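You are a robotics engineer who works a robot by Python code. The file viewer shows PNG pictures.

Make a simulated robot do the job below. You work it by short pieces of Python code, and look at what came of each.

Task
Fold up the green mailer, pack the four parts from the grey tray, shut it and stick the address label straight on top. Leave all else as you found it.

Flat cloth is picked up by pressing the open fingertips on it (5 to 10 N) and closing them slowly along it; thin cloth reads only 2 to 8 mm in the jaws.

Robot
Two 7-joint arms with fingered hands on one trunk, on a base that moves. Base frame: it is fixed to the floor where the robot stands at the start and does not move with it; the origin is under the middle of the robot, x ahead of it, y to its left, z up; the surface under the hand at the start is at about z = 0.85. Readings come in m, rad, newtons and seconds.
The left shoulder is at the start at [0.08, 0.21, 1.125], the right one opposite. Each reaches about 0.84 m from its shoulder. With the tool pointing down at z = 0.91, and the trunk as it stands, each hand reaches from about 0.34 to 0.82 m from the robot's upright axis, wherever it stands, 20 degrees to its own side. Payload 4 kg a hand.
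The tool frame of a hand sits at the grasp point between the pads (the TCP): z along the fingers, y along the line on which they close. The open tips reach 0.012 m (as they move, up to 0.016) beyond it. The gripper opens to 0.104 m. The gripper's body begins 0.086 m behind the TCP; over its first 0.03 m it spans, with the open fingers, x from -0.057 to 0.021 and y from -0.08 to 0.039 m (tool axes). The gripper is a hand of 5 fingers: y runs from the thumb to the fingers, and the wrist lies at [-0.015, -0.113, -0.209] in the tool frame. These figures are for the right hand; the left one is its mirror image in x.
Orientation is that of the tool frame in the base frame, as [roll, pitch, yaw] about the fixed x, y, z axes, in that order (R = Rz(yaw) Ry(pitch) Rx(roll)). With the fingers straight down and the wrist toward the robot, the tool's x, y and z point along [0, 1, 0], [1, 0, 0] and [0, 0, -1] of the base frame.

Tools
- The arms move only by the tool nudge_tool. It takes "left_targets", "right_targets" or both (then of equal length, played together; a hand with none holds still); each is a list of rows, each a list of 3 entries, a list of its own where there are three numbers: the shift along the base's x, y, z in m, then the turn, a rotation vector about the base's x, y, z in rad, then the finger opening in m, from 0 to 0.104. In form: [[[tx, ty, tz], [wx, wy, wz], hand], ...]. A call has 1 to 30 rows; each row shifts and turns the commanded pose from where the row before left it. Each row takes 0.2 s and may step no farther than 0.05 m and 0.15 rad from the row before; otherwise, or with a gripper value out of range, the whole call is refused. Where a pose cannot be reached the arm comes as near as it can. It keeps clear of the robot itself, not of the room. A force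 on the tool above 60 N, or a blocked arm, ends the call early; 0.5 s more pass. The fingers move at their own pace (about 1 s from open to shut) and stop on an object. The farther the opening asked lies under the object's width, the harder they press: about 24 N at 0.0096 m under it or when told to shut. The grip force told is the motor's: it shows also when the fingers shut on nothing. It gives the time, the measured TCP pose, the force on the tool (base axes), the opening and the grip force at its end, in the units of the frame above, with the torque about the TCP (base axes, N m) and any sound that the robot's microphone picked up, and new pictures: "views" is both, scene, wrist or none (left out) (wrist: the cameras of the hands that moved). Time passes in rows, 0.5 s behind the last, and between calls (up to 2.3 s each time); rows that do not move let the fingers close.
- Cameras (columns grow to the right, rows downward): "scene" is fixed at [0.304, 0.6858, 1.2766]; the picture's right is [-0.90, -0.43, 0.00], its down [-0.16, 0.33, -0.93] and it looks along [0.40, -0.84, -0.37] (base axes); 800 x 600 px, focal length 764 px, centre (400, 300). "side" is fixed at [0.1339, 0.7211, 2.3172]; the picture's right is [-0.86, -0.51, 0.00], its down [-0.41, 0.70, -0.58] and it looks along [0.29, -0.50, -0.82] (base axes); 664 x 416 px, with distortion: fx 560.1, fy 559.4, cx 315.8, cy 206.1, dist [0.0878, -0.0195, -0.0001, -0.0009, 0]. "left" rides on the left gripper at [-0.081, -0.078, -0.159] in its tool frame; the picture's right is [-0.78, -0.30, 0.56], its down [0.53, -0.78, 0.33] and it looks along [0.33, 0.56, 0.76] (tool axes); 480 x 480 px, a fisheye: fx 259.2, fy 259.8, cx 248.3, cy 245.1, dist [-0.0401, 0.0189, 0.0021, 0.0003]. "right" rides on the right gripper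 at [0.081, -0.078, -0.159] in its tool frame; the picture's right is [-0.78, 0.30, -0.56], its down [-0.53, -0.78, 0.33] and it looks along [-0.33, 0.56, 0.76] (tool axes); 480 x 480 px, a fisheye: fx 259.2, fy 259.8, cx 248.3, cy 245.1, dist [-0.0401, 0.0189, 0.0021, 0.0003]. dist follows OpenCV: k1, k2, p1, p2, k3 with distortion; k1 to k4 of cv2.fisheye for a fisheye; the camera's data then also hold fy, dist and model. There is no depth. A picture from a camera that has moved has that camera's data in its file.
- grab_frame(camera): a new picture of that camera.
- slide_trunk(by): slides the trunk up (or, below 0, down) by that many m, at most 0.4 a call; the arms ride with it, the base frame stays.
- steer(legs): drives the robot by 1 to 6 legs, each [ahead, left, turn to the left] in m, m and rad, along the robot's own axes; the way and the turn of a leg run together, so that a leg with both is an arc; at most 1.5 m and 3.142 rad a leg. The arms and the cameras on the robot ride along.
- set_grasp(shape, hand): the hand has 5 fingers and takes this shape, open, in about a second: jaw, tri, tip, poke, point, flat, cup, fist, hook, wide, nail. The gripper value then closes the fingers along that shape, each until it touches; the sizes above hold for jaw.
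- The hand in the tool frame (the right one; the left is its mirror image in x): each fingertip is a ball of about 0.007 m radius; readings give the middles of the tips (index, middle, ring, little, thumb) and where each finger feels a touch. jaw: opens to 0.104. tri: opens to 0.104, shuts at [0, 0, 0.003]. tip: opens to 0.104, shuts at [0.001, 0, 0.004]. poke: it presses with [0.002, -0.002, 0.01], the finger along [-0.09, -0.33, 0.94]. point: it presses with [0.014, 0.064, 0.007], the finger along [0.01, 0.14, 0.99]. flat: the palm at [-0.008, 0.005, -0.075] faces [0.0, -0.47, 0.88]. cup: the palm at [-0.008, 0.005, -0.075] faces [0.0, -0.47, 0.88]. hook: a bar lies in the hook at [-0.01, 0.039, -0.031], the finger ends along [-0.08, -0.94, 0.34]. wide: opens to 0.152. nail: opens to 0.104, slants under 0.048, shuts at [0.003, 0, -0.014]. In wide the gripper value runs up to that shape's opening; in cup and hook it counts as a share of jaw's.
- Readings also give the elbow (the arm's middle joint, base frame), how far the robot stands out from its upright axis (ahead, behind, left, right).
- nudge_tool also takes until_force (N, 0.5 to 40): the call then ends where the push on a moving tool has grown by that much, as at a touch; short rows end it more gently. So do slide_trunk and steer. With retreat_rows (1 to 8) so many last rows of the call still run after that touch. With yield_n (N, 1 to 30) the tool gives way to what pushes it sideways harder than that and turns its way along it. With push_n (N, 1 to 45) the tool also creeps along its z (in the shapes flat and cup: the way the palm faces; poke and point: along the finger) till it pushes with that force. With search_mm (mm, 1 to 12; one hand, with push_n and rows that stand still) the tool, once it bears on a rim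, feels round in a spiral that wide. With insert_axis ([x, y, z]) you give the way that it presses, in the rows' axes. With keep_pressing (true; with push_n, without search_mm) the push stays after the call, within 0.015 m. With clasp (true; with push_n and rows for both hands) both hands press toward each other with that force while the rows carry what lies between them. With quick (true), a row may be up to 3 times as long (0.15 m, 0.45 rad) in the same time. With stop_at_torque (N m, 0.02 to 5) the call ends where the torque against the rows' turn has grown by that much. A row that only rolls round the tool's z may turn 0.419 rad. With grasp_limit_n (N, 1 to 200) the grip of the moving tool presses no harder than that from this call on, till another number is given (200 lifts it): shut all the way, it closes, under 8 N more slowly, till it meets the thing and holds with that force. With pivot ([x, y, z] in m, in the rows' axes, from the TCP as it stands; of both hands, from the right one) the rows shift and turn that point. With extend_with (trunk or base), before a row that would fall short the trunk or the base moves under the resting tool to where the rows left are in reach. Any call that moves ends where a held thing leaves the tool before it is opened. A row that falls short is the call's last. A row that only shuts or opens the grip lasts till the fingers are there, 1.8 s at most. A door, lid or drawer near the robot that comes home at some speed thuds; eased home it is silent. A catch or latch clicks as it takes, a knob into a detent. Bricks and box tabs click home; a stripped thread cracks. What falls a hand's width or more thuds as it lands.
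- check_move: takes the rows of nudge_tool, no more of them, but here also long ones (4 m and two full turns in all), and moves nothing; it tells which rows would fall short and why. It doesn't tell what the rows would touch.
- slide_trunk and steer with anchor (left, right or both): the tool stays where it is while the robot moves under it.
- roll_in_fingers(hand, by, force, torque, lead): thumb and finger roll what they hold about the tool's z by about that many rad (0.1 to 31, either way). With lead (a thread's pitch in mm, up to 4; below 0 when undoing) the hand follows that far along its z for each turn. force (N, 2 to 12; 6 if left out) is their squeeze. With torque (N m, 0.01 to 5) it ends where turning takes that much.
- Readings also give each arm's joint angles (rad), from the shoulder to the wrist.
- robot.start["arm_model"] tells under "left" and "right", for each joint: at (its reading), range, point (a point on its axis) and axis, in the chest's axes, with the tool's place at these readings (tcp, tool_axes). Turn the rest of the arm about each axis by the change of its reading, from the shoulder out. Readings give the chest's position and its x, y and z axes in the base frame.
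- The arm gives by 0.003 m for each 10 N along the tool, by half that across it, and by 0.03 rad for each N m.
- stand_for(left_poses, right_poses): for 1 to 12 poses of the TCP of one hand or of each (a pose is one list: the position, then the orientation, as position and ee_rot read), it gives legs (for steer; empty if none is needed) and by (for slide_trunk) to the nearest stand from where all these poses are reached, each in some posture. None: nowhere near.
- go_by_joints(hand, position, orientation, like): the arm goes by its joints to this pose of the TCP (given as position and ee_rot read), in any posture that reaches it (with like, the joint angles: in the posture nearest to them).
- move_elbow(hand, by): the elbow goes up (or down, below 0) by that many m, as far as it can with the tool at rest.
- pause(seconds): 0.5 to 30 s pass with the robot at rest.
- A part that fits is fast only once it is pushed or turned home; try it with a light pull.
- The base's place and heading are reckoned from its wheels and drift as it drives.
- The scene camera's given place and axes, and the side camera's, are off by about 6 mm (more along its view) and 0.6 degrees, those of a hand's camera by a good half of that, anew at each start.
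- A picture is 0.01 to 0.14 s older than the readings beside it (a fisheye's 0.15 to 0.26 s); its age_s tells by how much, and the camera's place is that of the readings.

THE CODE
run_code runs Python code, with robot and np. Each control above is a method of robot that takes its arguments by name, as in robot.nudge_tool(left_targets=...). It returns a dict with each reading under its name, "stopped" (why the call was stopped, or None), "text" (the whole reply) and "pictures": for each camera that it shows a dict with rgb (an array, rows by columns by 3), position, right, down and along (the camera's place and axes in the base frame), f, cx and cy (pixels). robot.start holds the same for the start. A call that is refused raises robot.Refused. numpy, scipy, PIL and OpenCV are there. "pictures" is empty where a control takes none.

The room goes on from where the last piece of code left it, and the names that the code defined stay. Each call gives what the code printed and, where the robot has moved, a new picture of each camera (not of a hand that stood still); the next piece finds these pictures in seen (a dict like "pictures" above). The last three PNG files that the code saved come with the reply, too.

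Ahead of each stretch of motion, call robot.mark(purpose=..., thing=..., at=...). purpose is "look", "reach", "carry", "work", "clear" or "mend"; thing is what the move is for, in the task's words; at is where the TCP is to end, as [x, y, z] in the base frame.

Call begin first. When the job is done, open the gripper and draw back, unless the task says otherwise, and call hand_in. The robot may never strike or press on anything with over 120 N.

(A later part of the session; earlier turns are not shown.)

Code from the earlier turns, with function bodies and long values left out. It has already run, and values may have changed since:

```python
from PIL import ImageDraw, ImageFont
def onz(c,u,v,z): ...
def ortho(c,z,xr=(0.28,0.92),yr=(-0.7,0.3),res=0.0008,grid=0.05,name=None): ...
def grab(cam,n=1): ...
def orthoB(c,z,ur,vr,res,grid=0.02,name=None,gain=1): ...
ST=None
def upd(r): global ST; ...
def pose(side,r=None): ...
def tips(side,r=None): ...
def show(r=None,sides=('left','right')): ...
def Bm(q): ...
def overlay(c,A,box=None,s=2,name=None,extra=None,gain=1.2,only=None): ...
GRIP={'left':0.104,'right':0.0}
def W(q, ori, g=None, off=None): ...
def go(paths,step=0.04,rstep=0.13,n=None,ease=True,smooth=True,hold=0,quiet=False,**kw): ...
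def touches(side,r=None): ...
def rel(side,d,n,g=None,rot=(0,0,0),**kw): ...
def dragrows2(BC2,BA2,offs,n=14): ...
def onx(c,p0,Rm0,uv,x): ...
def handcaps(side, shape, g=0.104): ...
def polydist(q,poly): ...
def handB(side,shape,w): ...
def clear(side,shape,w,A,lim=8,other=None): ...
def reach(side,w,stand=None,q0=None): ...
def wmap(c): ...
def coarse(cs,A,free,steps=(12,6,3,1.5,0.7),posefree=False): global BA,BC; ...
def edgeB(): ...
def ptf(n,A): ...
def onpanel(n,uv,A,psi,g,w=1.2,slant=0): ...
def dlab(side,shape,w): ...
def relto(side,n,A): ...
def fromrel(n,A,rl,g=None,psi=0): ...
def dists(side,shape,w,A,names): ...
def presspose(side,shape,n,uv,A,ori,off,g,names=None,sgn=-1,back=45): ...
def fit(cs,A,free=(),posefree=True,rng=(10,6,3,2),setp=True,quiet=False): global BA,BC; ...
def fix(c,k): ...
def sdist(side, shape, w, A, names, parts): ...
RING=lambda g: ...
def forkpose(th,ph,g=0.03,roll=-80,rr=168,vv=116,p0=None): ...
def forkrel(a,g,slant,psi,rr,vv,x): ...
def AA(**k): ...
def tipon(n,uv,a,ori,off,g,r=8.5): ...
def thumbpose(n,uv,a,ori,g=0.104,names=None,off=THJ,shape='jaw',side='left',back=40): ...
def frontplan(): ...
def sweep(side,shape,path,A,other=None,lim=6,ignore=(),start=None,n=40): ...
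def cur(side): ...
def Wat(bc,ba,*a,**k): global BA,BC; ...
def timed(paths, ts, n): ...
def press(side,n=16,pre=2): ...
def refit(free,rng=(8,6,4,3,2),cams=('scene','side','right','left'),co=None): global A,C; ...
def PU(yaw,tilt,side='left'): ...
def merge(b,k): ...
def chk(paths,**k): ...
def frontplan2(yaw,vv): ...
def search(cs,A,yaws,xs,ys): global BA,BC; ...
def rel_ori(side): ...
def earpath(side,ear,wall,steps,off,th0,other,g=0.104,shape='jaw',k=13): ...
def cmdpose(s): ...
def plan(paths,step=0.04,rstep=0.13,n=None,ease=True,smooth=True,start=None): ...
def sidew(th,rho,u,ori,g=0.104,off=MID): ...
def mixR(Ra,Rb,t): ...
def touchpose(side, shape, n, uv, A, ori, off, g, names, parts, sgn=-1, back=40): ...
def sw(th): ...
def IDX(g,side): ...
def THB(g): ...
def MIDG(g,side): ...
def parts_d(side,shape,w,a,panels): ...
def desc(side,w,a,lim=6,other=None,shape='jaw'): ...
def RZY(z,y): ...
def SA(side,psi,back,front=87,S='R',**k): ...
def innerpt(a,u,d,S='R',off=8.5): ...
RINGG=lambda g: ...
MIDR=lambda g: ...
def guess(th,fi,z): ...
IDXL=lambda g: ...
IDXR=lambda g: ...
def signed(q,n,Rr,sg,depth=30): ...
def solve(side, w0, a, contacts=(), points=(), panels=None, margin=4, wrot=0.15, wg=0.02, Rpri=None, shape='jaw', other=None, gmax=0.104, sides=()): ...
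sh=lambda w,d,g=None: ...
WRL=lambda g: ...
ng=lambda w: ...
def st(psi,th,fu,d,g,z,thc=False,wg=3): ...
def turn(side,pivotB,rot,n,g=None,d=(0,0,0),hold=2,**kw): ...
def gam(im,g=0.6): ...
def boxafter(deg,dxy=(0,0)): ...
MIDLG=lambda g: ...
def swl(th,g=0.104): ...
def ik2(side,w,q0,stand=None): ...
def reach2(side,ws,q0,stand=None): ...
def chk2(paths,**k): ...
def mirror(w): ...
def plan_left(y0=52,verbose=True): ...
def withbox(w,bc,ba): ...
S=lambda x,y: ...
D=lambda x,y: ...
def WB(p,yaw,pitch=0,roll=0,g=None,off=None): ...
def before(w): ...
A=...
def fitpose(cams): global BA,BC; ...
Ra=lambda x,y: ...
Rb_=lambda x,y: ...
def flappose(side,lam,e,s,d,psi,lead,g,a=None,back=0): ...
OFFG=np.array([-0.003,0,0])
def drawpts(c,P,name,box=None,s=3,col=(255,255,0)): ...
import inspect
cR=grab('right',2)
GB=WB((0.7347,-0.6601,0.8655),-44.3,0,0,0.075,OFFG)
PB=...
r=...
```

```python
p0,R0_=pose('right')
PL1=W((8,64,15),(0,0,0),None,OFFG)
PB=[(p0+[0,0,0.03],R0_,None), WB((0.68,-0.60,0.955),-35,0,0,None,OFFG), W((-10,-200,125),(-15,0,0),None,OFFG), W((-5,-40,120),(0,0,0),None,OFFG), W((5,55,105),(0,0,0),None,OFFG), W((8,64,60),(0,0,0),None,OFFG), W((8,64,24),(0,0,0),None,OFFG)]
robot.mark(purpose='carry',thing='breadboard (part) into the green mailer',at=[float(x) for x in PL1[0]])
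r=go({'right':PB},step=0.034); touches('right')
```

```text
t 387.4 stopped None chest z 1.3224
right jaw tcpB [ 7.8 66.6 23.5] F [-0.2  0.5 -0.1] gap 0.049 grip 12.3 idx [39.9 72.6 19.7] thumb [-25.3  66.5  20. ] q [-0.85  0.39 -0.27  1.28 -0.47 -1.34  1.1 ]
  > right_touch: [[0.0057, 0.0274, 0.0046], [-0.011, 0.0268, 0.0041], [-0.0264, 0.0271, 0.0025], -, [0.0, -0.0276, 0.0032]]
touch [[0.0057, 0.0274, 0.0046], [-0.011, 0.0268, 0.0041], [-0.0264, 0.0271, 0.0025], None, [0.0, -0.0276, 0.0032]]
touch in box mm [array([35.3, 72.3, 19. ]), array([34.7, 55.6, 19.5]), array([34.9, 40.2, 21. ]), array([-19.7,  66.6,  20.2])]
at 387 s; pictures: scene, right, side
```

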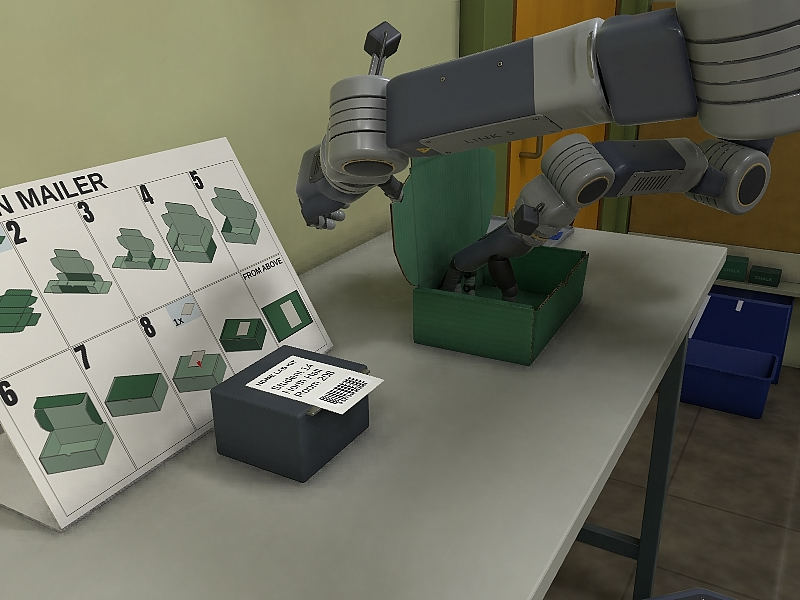

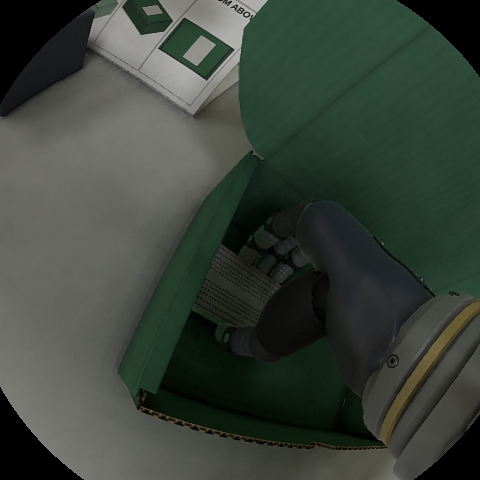

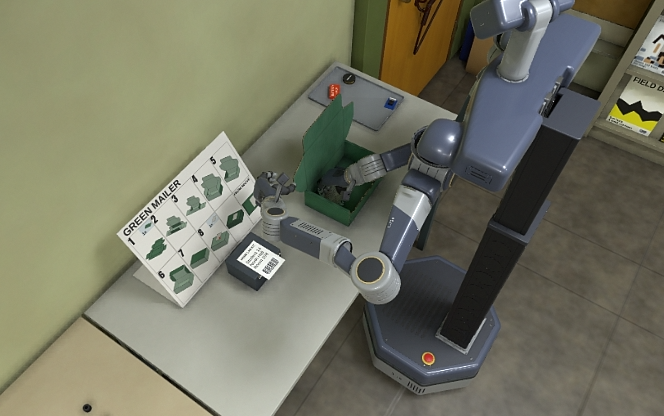

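```python
cRf=fix(cR,'right')
im=ortho(cRf,0.869,xr=(0.78,0.92),yr=(-0.77,-0.57),res=0.00022,grid=0.02,name='o1.png')
cD=fix(grab('side',4),'side')
im=ortho(cD,0.869,xr=(0.60,0.93),yr=(-0.78,-0.53),res=0.0004,grid=0.02,name='o2.png')
im=ortho(cRf,0.856,xr=(0.60,0.70),yr=(-0.74,-0.63),res=0.00015,grid=0.01,name='o3.png')
```

```text
at 387 s; pictures: o1.png, o2.png, o3.png
```

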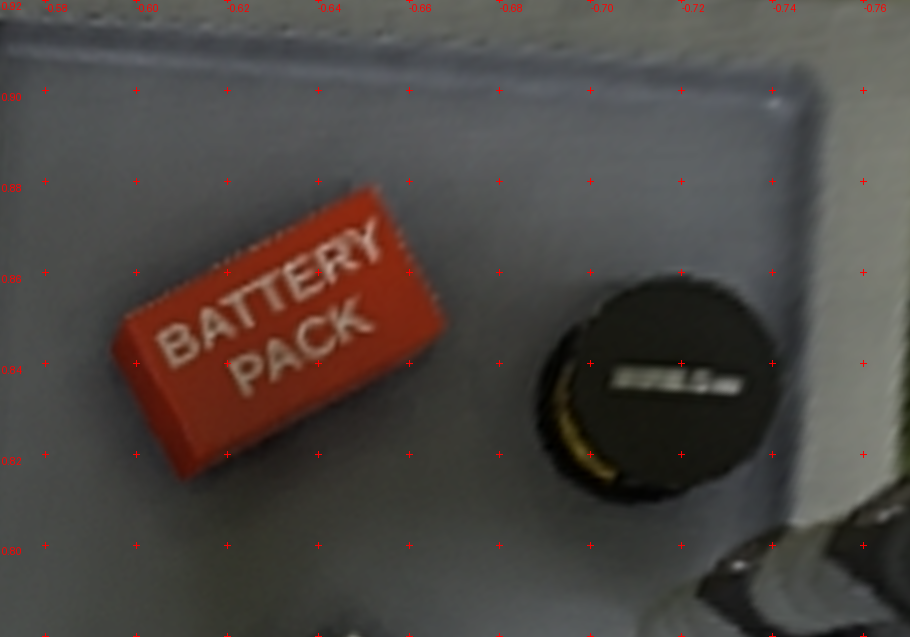

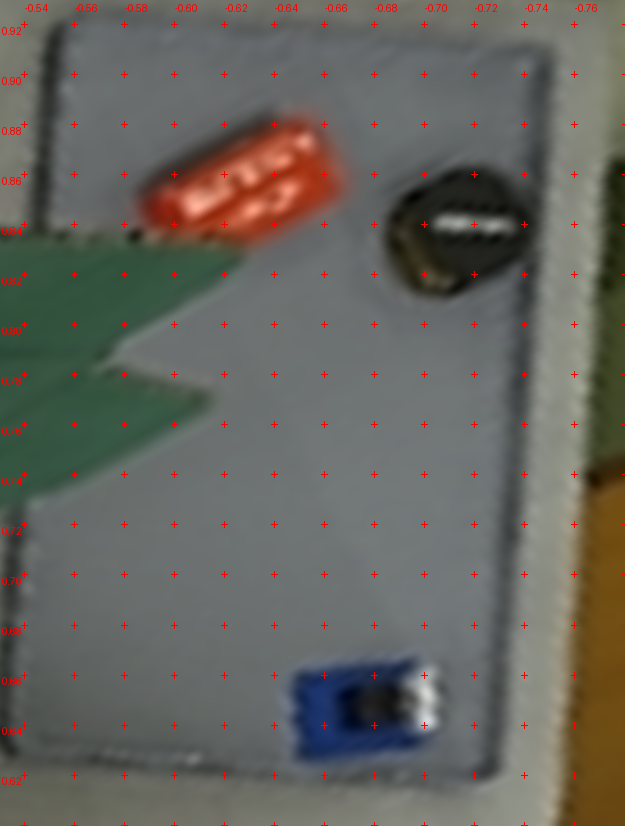

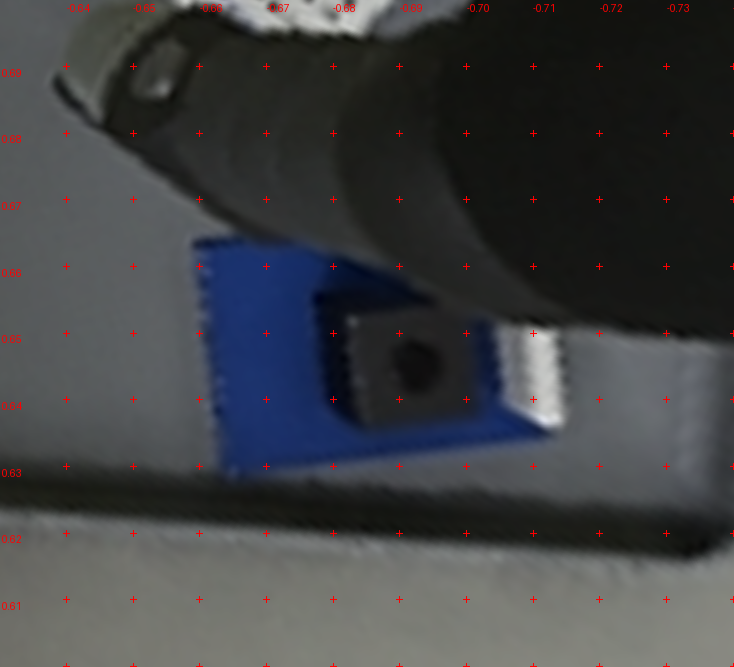

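```python
print(np.round(cRf['position'],3))
for uv in [(60,130),(100,128),(150,129),(200,133),(245,142)]: print(np.round(onz(cRf,uv[0],uv[1],0.85),3))
def o1(c,r,z):
    p=np.array([0.92-r*0.00022,-0.57-c*0.00022,0.869]); cp=np.array(cRf['position']); return cp+(p-cp)*(z-cp[2])/(0.869-cp[2])
for z in (0.866,0.869):
    Q=np.array([o1(c,r,z) for c,r in [(124,317),(374,186),(446,323),(197,457)]]); print(z,np.round(Q,4).tolist(),np.round(Q.mean(0),4),np.round(o1(676,384,z),4))
print('bottom corners',np.round(o1(184,478,0.854),4),np.round(o1(112,350,0.854),4))
BT=(0.851,-0.634); 
GBt=WB((*BT,0.8665),27.7,0,0,0.054,OFFG)
Xw,X,Rr,Nn=handB('right','jaw',GBt); print('max x',(Xw[:,0]+Rr*1e-3).max())
PR=[W((8,64,60),(0,0,0),0.066,OFFG),W((3,50,108),(0,0,0),0.066,OFFG),W((-8,-60,120),(5,0,0),0.06,OFFG),W((-5,-200,120),(12,0,0),0.058,OFFG),WB((0.74,-0.60,0.95),22,0,0,0.056,OFFG),WB((0.835,-0.633,0.915),27.7,0,0,0.054,OFFG),WB((*BT,0.89),27.7,0,0,0.054,OFFG)]
sweep('right','jaw',PR,A,other=('left','jaw',cur('left')),lim=25)
reach2('right',PR+[GBt],ST['right_joint angles'])
```

```text
[ 0.738 -0.546  1.075]
[ 0.949 -0.539  0.85 ]
[ 0.949 -0.586  0.85 ]
[ 0.947 -0.648  0.85 ]
[ 0.944 -0.718  0.85 ]
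[ 0.935 -0.791  0.85 ]
0.866 [[0.8519, -0.598, 0.866], [0.8811, -0.6538, 0.866], [0.8506, -0.6699, 0.866], [0.8207, -0.6143, 0.866]] [ 0.8511 -0.634   0.866 ] [ 0.8369 -0.7212  0.866 ]
0.869 [[0.8503, -0.5973, 0.869], [0.8791, -0.6523, 0.869], [0.8489, -0.6681, 0.869], [0.8195, -0.6133, 0.869]] [ 0.8494 -0.6328  0.869 ] [ 0.8355 -0.7187  0.869 ]
bottom corners [ 0.8205 -0.6152  0.854 ] [ 0.8507 -0.5982  0.854 ]
max x 0.9073311461622835
sweep right [('floor:mid1', (17.0, 0.03)), ('floor:idx1', (17.0, 0.03)), ('floor:th2', (18.0, 0.03)), ('table:mid1', (19.0, 0.03)), ('table:idx1', (20.0, 0.03)), ('table:th2', (20.0, 0.03)), ('back:ring1', (20.0, 0.07)), ('lid:ring1', (20.0, 0.07))]
   e0.000 [-0.9  0.4 -0.2  1.4 -0.5 -1.4  1. ] elbow [ 0.35 -0.46  1.04]
   e0.000 [-1.   0.4 -0.1  1.5 -0.5 -1.5  0.9] elbow [ 0.34 -0.45  1.04]
   e0.000 [-0.8  0.1 -0.   1.9 -0.4 -1.5  0.6] elbow [ 0.29 -0.52  1.02]
   e0.000 [-0.5 -0.1  0.3  2.1  0.  -1.4 -0. ] elbow [ 0.23 -0.54  1.03]
   e0.000 [-0.   0.5  0.4  1.5  0.3 -1.4 -0.8] elbow [ 0.39 -0.53  1.05]
   e0.000 [ 0.1  0.8  0.3  0.8  0.3 -1.2 -1. ] elbow [ 0.47 -0.57  1.1 ]
   e0.000 [ 0.2  0.8  0.3  0.6  0.4 -1.1 -1. ] elbow [ 0.48 -0.58  1.11]
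   e0.000 [ 0.2  0.8  0.2  0.6  0.4 -1.  -1.1] elbow [ 0.48 -0.58  1.11]
at 387 s; pictures: none, as the robot has not moved
```

```python
r=rel('right',(0,0,-12),4,until_force=2.5)
robot.mark(purpose='clear',thing='breadboard',at=[float(x) for x in PR[0][0]])
r=upd(robot.nudge_tool(right_targets=[[[0,0,0.0005],[0,0,0],0.066]])); GRIP['right']=0.066
show(r,['right'])
print(chk2({'right':PR+[GBt]}))
```

```text
t 388.9 stopped stopped in row 4 (right hand): the force on the tool changed by as much as was asked; the commanded pose now lies on the row's line, as far along as the tool got chest z 1.3224
right jaw tcpB [ 8.2 68.2 14.9] F [-0.8 -0.7 -0.2] gap 0.0489 grip 12.7 idx [39.1 74.2 11.4] thumb [-25.   68.1  11.5] q [-0.85  0.39 -0.27  1.26 -0.47 -1.31  1.11]
  > right_touch: [[0.006, 0.0269, 0.0033], [-0.011, 0.0267, 0.0035], [-0.0271, 0.0258, 0.0022], -, [0.0001, -0.0276, 0.0023]]
touch [[0.006, 0.0269, 0.0033], [-0.011, 0.0267, 0.0035], [-0.0271, 0.0258, 0.0022], None, [0.0001, -0.0276, 0.0023]]
touch in box mm [array([35.1, 74.2, 11.7]), array([34.9, 57.2, 11.5]), array([34. , 41.1, 12.7]), array([-19.4,  68.3,  12.5])]
t 390.3 stopped None chest z 1.3224
right jaw tcpB [ 6.8 65.7 15.2] F [0.2 0.  0.1] gap 0.0659 grip 0.1 idx [46.5 70.5 11.5] thumb [-34.6  66.   11.7] q [-0.85  0.38 -0.27  1.26 -0.47 -1.31  1.11]
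  > right_touch: [-, [-0.011, 0.0668, -0.0367], -, -, -]
(21, 1, 'every row is in reach')
at 390 s; pictures: scene, right, side
```

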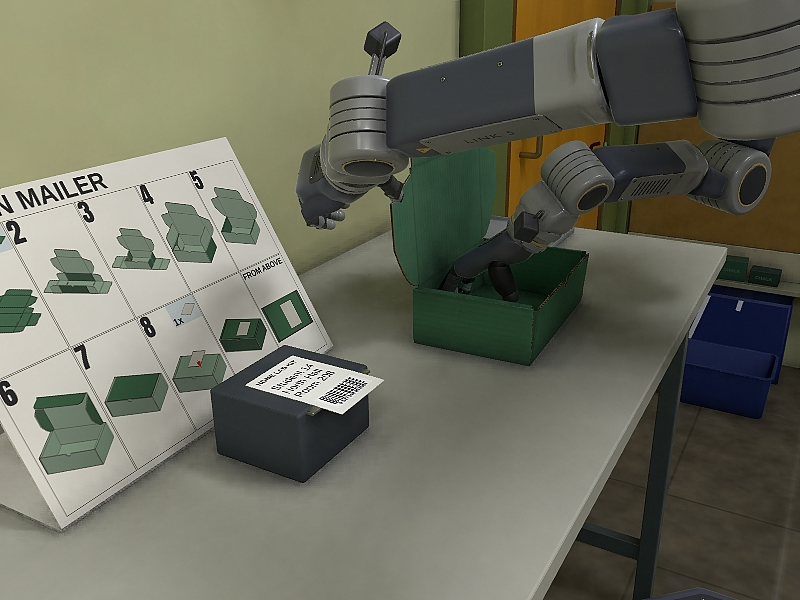

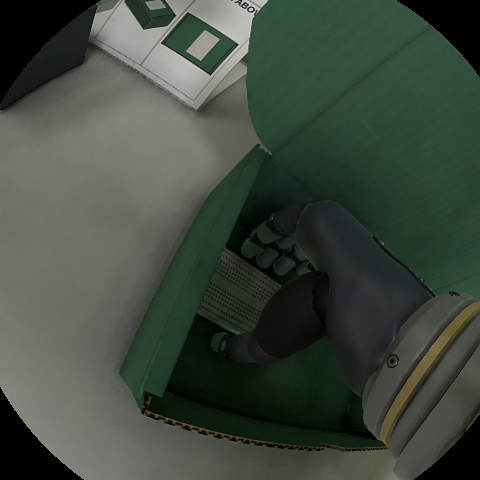

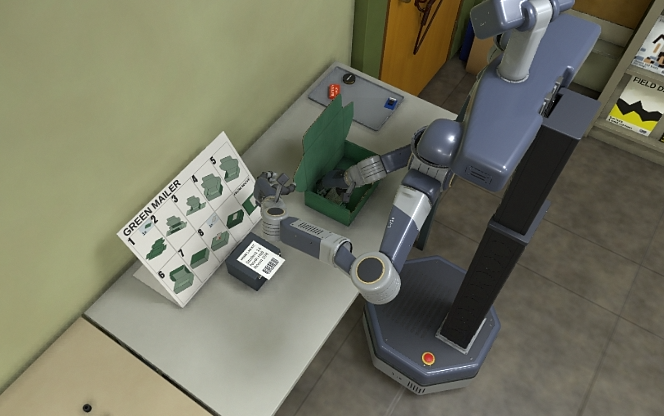

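```python
PR=[W((4,63,28),(0,0,0),0.066,OFFG),W((-2,62,62),(0,0,0),0.06,OFFG),W((-8,48,108),(0,0,0),0.054,OFFG),W((-12,-60,120),(5,0,0),0.054,OFFG),W((-8,-200,120),(12,0,0),0.054,OFFG),WB((0.74,-0.60,0.95),22,0,0,0.054,OFFG),WB((0.835,-0.633,0.915),27.7,0,0,0.054,OFFG),WB((*BT,0.885),27.7,0,0,0.054,OFFG)]
robot.mark(purpose='reach',thing='battery pack (part in the grey tray)',at=[float(x) for x in GBt[0]])
r=go({'right':PR},step=0.038); touches('right'); print(pose('right')[0],PR[-1][0])
```

```text
t 395.1 stopped None chest z 1.3216
right jaw tcpB [ 251.9 -357.    35.6] F [0.5 0.7 0.6] gap 0.0539 grip 0.0 idx [ 278.8 -335.8   31.6] thumb [ 222.  -374.6   32.6] q [ 0.15  0.83  0.3   0.66  0.33 -1.1  -1.05]
touch None
touch in box mm []
[ 0.8503 -0.6304  0.8856] [ 0.8496 -0.6313  0.885 ]
at 395 s; pictures: scene, right, side
```

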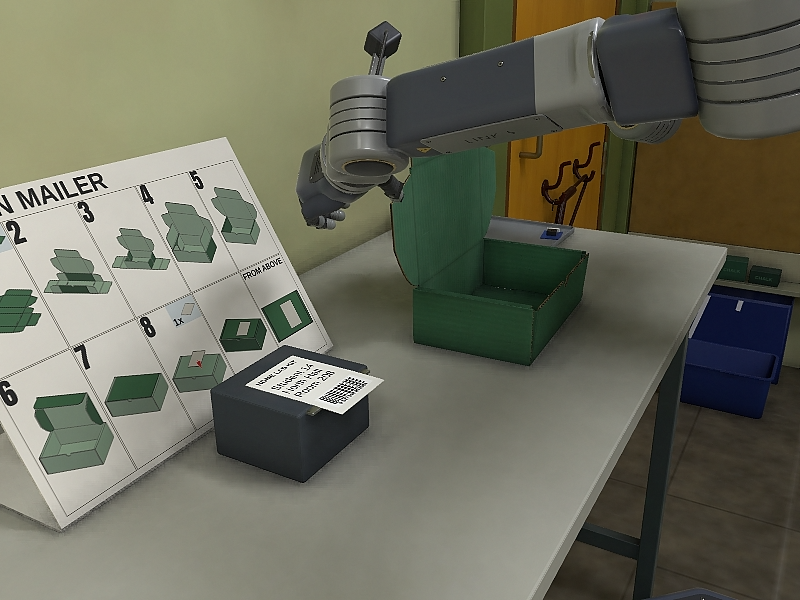

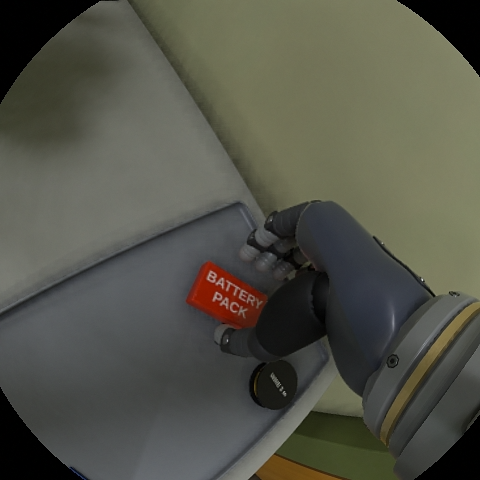

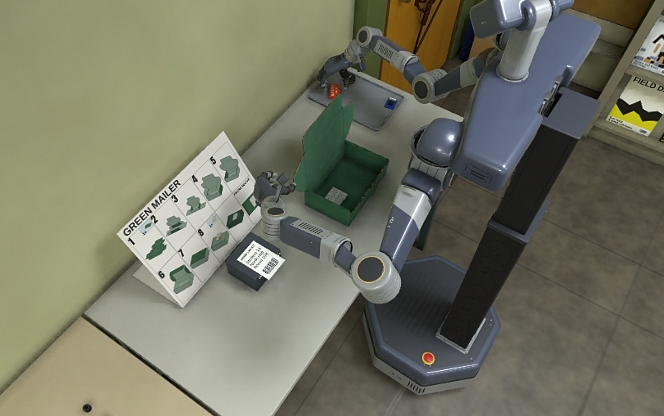

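```python
c2=fix(grab('right',2),'right')
im=ortho(c2,0.866,xr=(0.78,0.92),yr=(-0.77,-0.57),res=0.00022,grid=0.02)
d=ImageDraw.Draw(im)
f=lambda p:((-0.57-p[1])/0.00022,(0.92-p[0])/0.00022)
Q=[[0.8519,-0.598],[0.8811,-0.6538],[0.8506,-0.6699],[0.8207,-0.6143]]; d.line([f(p) for p in Q+Q[:1]],fill=(255,255,0))
d.line([f((0.8369+0.0233*np.cos(t),-0.7212+0.0233*np.sin(t))) for t in np.linspace(0,6.3,40)],fill=(255,255,0))
for t in tips('right'): x,y=f(t); d.ellipse([x-32,y-32,x+32,y+32],outline=(0,255,255))
im.save('o1.png')
PL2=W((-7,-52,15),(90,0,0),0.03,OFFG)
PC=[(GBt[0]+[0,0,0.03],GBt[1],None),WB((0.77,-0.61,0.95),38,0,0,None,OFFG),W((10,-215,125),(62,0,0),None,OFFG),W((-7,-90,115),(85,0,0),None,OFFG),W((-7,-50,80),(90,0,0),None,OFFG),W((-7,-52,24),(90,0,0),None,OFFG)]
sweep('right','jaw',[(w[0],w[1],0.034) for w in PC+[PL2]],A,other=('left','jaw',cur('left')),lim=30,start=(GBt[0],GBt[1],0.034),ignore=('floor','table'))
reach2('right',PC+[PL2],ST['right_joint angles'])
print(chk2({'right':[GBt]+PC+[PL2]}))
```

```text
sweep right [('spineR:th0', (16.0, 1.0)), ('innerR:th0', (17.0, 0.97)), ('dustR:lit0', (20.0, 0.62)), ('earFR:th0', (20.0, 0.97)), ('spineR:th1', (21.0, 0.95)), ('innerR:th1', (21.0, 0.95)), ('dustR:lit1', (22.0, 0.62)), ('dustR:palm', (23.0, 0.62))]
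   e0.000 [ 0.2  0.8  0.3  0.7  0.4 -1.1 -1. ] elbow [ 0.48 -0.58  1.11]
   e0.000 [ 0.3  0.6 -0.   1.2  0.6 -1.5 -1. ] elbow [ 0.42 -0.59  1.07]
   e0.000 [ 0.6  0.2 -0.5  1.9  0.7 -1.7 -0.9] elbow [ 0.31 -0.57  1.03]
   e0.000 [ 0.6  0.5 -1.2  1.7  1.  -1.4 -0.8] elbow [ 0.38 -0.65  1.06]
   e0.000 [ 0.5  0.7 -1.4  1.6  1.1 -1.2 -0.8] elbow [ 0.41 -0.65  1.08]
   e0.000 [ 0.6  0.5 -1.4  1.5  1.  -1.2 -0.9] elbow [ 0.39 -0.64  1.06]
   e0.000 [ 0.5  0.5 -1.3  1.4  1.  -1.2 -1. ] elbow [ 0.38 -0.63  1.06]
(18, 1, 'every row is in reach')
at 395 s; pictures: scene, side, o1.png
```

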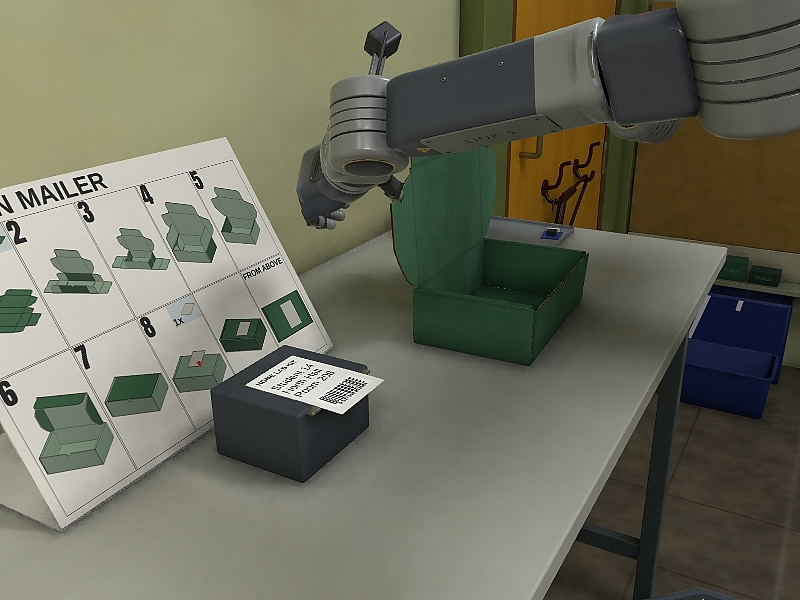

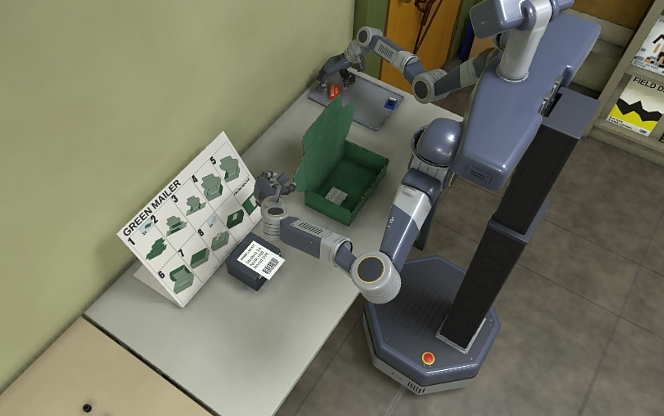

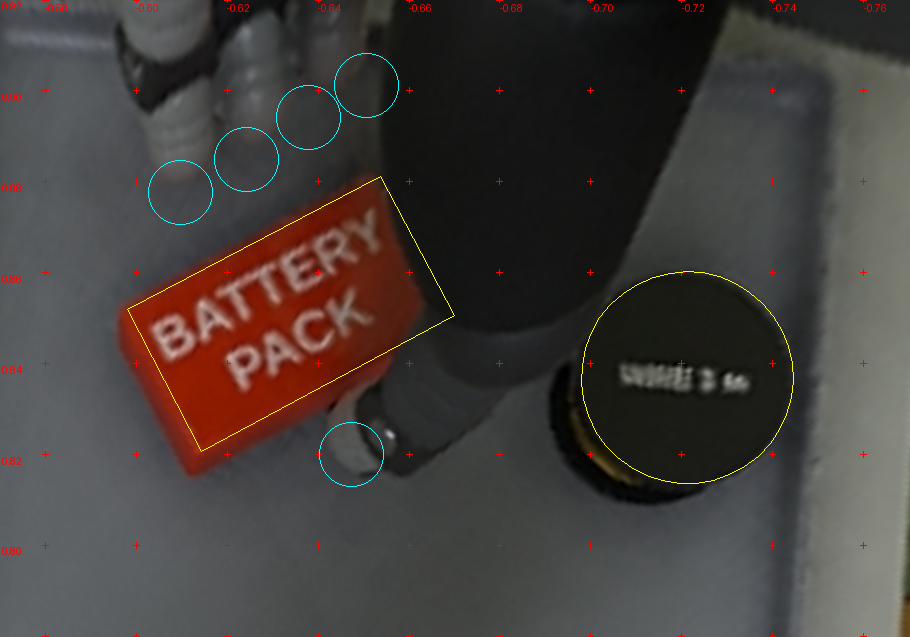

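```python
p,Rm=pose('right')
r=go({'right':[(GBt[0]+[0,0.0008,0.0003],GBt[1],0.050)]},n=4,quiet=True)
show(r,['right']); print(pose('right')[0])
r=upd(robot.nudge_tool(right_targets=[[[0,0,0],[0,0,0],0.02],[[0,0,0],[0,0,0],0.02]],grasp_limit_n=14)); GRIP['right']=0.02
show(r,['right']); print(pose('right')[0])
```

```text
t 396.3 stopped None chest z 1.3216
right jaw tcpB [ 251.2 -355.7   16.3] F [ 1.1  0.5 -0.3] gap 0.0492 grip 0.1 idx [ 276.  -334.9   12.9] thumb [ 223.3 -371.5   12.9] q [ 0.15  0.83  0.31  0.6   0.35 -1.04 -1.08]
  > right_touch: [-, -, -, -, [0.0037, -0.0361, 0.0121]]
[ 0.8496 -0.6291  0.8663]
t 397.2 stopped None chest z 1.3216
right jaw tcpB [ 251.1 -356.    16.2] F [ 0.2  0.3 -0.1] gap 0.0325 grip 13.6 idx [ 269.7 -339.5   12.2] thumb [ 230.5 -367.1   12.8] q [ 0.15  0.83  0.31  0.6   0.35 -1.04 -1.08]
  > left_mean force: [0.28, -0.05, -0.05]
  > right_mean force: [0.09, -0.08, 0.85]
  > right_touch: [[0.0061, 0.0188, 0.0042], [-0.0108, 0.0172, 0.0035], [-0.0268, 0.0172, -0.0006], -, [0.001, -0.0177, 0.0027]]
[ 0.8495 -0.6294  0.8662]
at 397 s; pictures: scene, right, side
```

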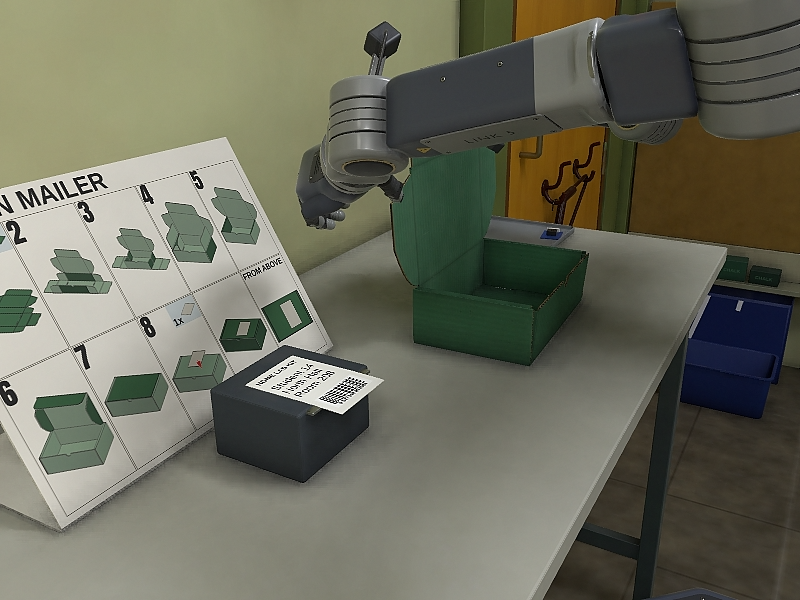

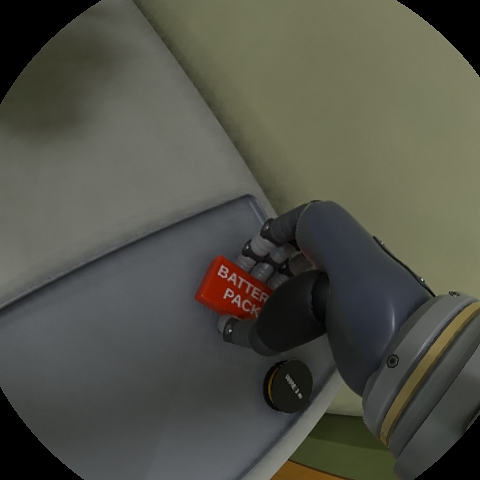

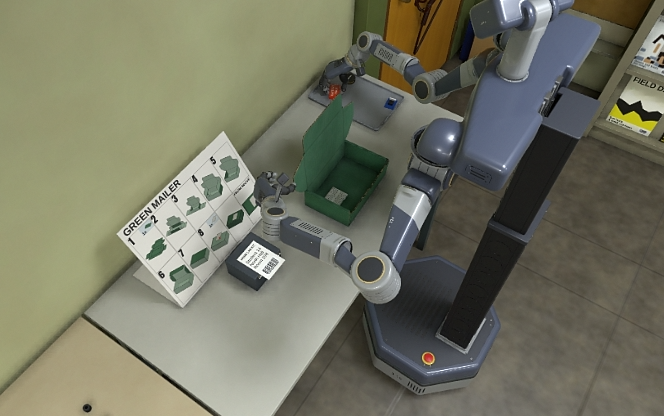

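```python
p0,R0_=pose('right')
PL2=W((-9,-51,15),(90,0,0),0.03,OFFG)
PC=[(p0+[0,0,0.03],R0_,None),WB((0.76,-0.61,0.95),38,0,0,None,OFFG),W((-2,-215,125),(62,0,0),None,OFFG),W((-10,-90,115),(85,0,0),None,OFFG),W((-9,-48,80),(90,0,0),None,OFFG),W((-9,-51,22),(90,0,0),None,OFFG)]
robot.mark(purpose='carry',thing='battery pack (part) into the green mailer',at=[float(x) for x in PL2[0]])
r=go({'right':PC},step=0.034); touches('right')
if not r['stopped']: r=rel('right',(0,0,-9),3,until_force=2.5)
```

```text
t 401.7 stopped None chest z 1.3222
right jaw tcpB [-12.1 -51.4  20.7] F [ 0.9  0.  -0.2] gap 0.0306 grip 13.9 idx [-18.3 -28.4  16.8] thumb [-11.7 -75.   17.3] q [-0.34  0.22 -0.04  1.47  0.62 -1.48 -1.24]
  > right_touch: [[0.0051, 0.0184, 0.004], [-0.0116, 0.0177, 0.0041], [-0.0279, 0.0175, 0.0006], -, [-0.001, -0.019, 0.0033]]
touch [[0.0051, 0.0184, 0.004], [-0.0116, 0.0177, 0.0041], [-0.0279, 0.0175, 0.0006], None, [-0.001, -0.019, 0.0033]]
touch in box mm [array([-17.3, -33. ,  16.7]), array([ -0.6, -33.6,  16.7]), array([ 15.7, -33.6,  20.3]), array([-10.9, -70.4,  17.4])]
t 403.0 stopped stopped in row 3 (right hand): the force on the tool changed by as much as was asked; the commanded pose now lies on the row's line, as far along as the tool got chest z 1.3222
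right jaw tcpB [-12.1 -51.7  15.3] F [-0.5  0.3 -0.2] gap 0.0306 grip 13.9 idx [-18.3 -28.7  11.4] thumb [-11.7 -75.3  11.9] q [-0.34  0.22 -0.04  1.45  0.62 -1.46 -1.25]
  > right_touch: [[0.0057, 0.0181, 0.0043], [-0.0109, 0.018, 0.0043], [-0.0271, 0.0168, -0.0002], -, [-0.0013, -0.019, 0.0029]]
touch [[0.0057, 0.0181, 0.0043], [-0.0109, 0.018, 0.0043], [-0.0271, 0.0168, -0.0002], None, [-0.0013, -0.019, 0.0029]]
touch in box mm [array([-17.9, -33.6,  11. ]), array([ -1.3, -33.6,  11. ]), array([ 14.9, -34.7,  15.6]), array([-10.6, -70.7,  12.4])]
at 403 s; pictures: scene, right, side
```

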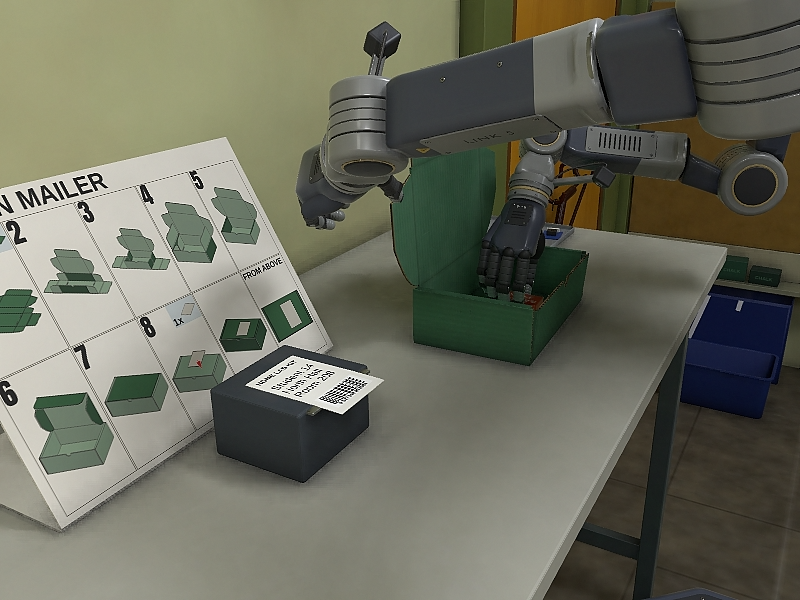

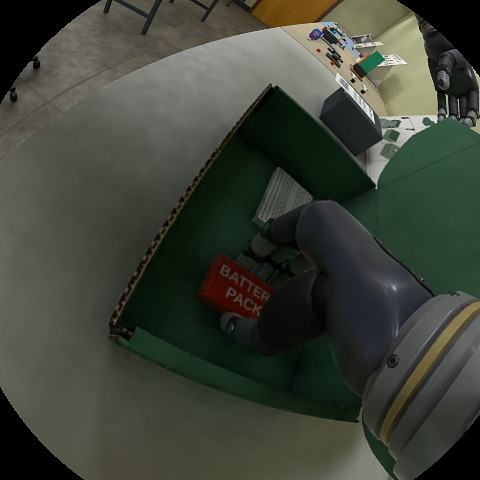

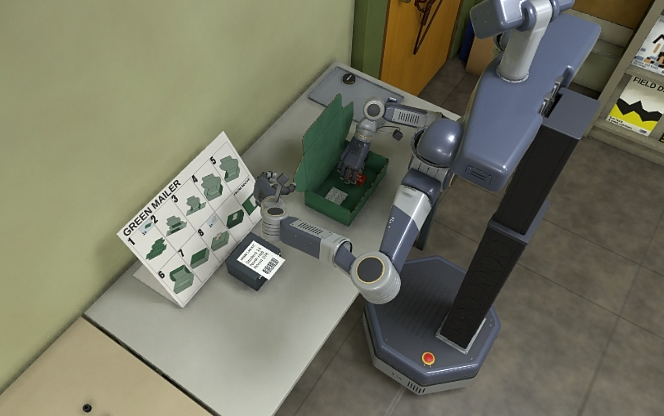

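```python
SP=(0.837,-0.7212); GS=WB((*SP,0.8665),14,0,0,0.064,OFFG)
PR=[W((-9,-50,30),(90,0,0),0.046,OFFG),W((-9,-48,75),(90,0,0),0.046,OFFG),W((-10,-90,115),(80,0,0),0.05,OFFG),W((-4,-215,122),(55,0,0),0.056,OFFG),WB((0.73,-0.635,0.95),30,0,0,0.06,OFFG),WB((0.825,-0.712,0.915),15,0,0,0.064,OFFG),WB((*SP,0.885),14,0,0,0.064,OFFG)]
sweep('right','jaw',PR,A,lim=25,ignore=('floor','table'))
c=chk2({'right':PR+[GS]}); print(c)
if 'every row' in c[2]:
    robot.mark(purpose='clear',thing='battery pack',at=[float(x) for x in PR[1][0]])
    r=upd(robot.nudge_tool(right_targets=[[[0,0,0.0005],[0,0,0],0.046]])); GRIP['right']=0.046; show(r,['right'])
    robot.mark(purpose='reach',thing='wire spool (part in the grey tray)',at=[float(x) for x in GS[0]])
    r=go({'right':PR},step=0.038); touches('right'); print(pose('right')[0],PR[-1][0])
```

```text
sweep right [('spineR:th0', (18.0, 0.03)), ('innerR:th0', (19.0, 0.03)), ('innerR:th1', (21.0, 0.05)), ('spineR:th1', (21.0, 0.05)), ('earFR:th0', (22.0, 0.03)), ('innerR:th2', (23.0, 0.15)), ('spineR:th2', (23.0, 0.15)), ('earFR:th1', (24.0, 0.05))]
(19, 1, 'every row is in reach')
t 404.3 stopped None chest z 1.3222
right jaw tcpB [-12.1 -51.6  15.5] F [ 0.2 -0.5  0.6] gap 0.0452 grip 0.1 idx [-18.  -22.3  12. ] thumb [-12.  -82.9  12.2] q [-0.35  0.22 -0.04  1.45  0.62 -1.46 -1.25]
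t 409.0 stopped None chest z 1.3233
right jaw tcpB [ 240.1 -445.1   34. ] F [ 1.  -0.7  0.5] gap 0.0644 grip 0.0 idx [ 274.2 -428.9   29.8] thumb [ 201.3 -455.4   31. ] q [ 0.27  0.83  0.32  0.66  0.28 -1.05 -0.96]
touch None
touch in box mm []
[ 0.8365 -0.7182  0.884 ] [ 0.8363 -0.7183  0.885 ]
at 409 s; pictures: scene, right, side
```

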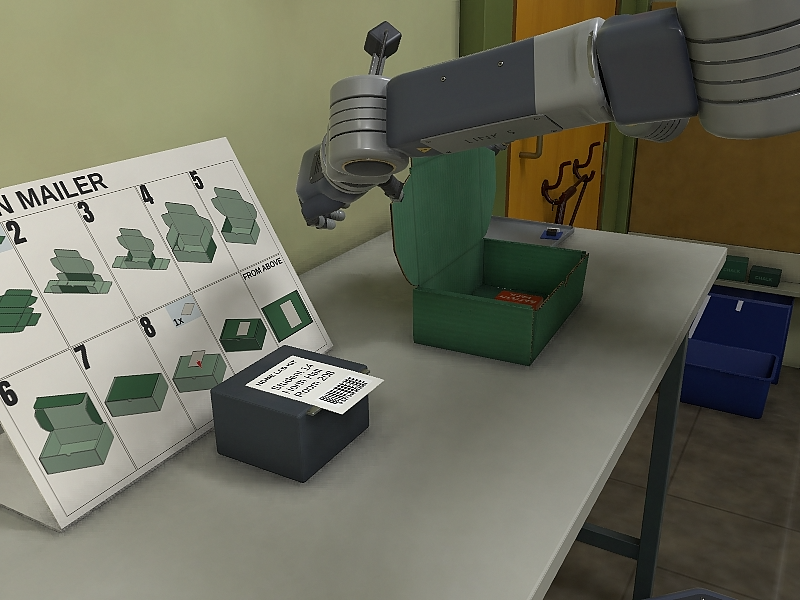

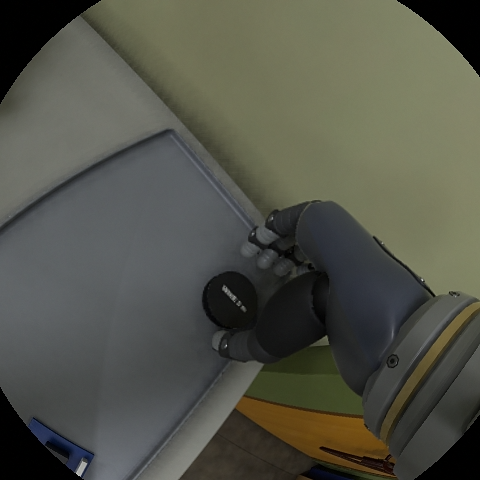

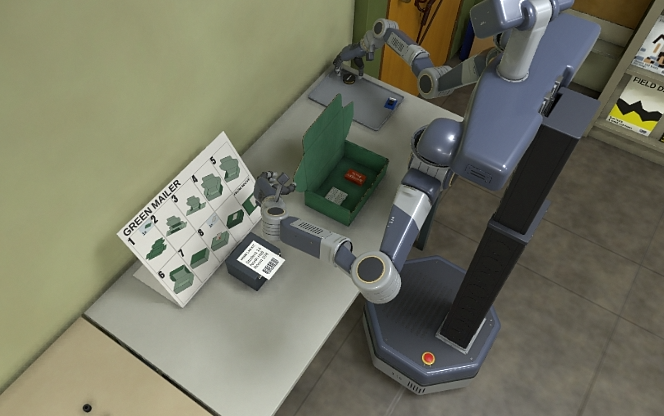

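```python
c2=fix(grab('right',2),'right')
im=ortho(c2,0.866,xr=(0.78,0.92),yr=(-0.79,-0.65),res=0.00022,grid=0.02)
d=ImageDraw.Draw(im)
f=lambda p:((-0.65-p[1])/0.00022,(0.92-p[0])/0.00022)
d.line([f((0.8369+0.0233*np.cos(t),-0.7212+0.0233*np.sin(t))) for t in np.linspace(0,6.3,40)],fill=(255,255,0))
for t in tips('right'): x,y=f(t); d.ellipse([x-32,y-32,x+32,y+32],outline=(0,255,255))
im.save('o1.png')
cL=fix(grab('left',3),'left'); overlay(cL,A,None,2,'l.png',gain=1.6)
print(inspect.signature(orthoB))
```

```text
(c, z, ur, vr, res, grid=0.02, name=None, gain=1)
at 409 s; pictures: o1.png, l.png
```

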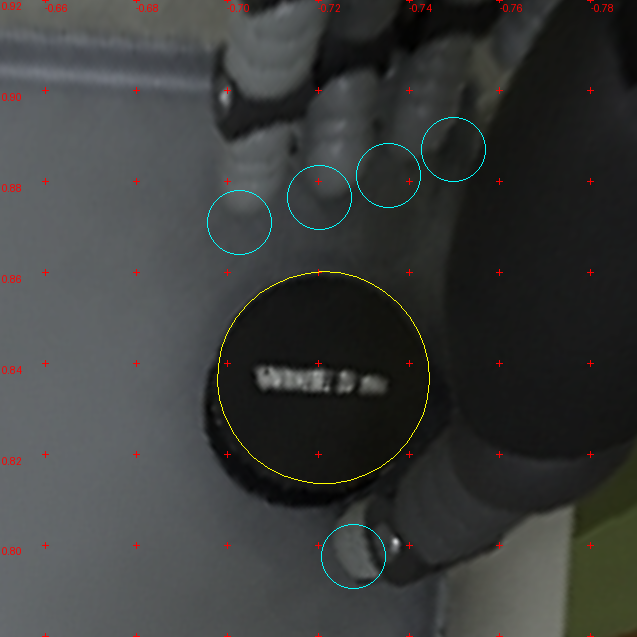

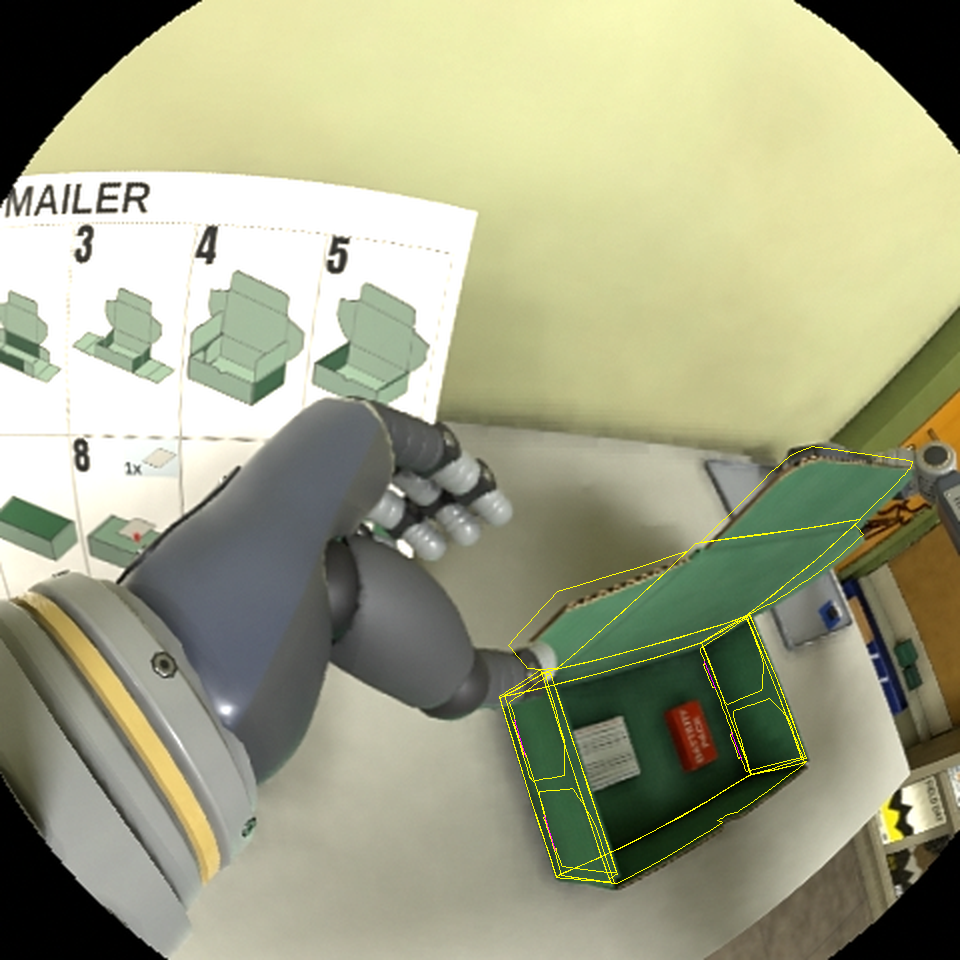

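```python
r=go({'right':[(GS[0]+[0,0,0.0006],GS[1],0.060)]},n=4,quiet=True)
show(r,['right']); print(pose('right')[0])
r=upd(robot.nudge_tool(right_targets=[[[0,0,0],[0,0,0],0.03],[[0,0,0],[0,0,0],0.03]],grasp_limit_n=10)); GRIP['right']=0.03
show(r,['right']); print(pose('right')[0])
```

```text
t 410.2 stopped None chest z 1.3233
right jaw tcpB [ 240.2 -445.    17.8] F [-0.9 -0.4 -0.3] gap 0.0604 grip 0.0 idx [ 273.2 -429.3   13.8] thumb [ 204.1 -454.9   14.6] q [ 0.28  0.83  0.33  0.6   0.3  -1.   -0.99]
[ 0.8366 -0.7181  0.8678]
t 411.7 stopped None chest z 1.3233
right jaw tcpB [ 240.3 -445.    18.1] F [-0.1  0.3 -0.2] gap 0.0379 grip 6.9 idx [ 262.4 -431.9   14.4] thumb [ 211.3 -453.7   15.2] q [ 0.28  0.83  0.33  0.6   0.3  -1.   -0.99]
  > left_mean force: [0.11, -0.11, -0.04]
  > right_mean force: [-0.12, -0.03, 0.23]
  > right_touch: [[0.005, 0.0205, 0.0037], [-0.0102, 0.022, 0.004], -, -, [0.0005, -0.0251, 0.0034]]
[ 0.8367 -0.7181  0.8681]
at 412 s; pictures: scene, right, side
```

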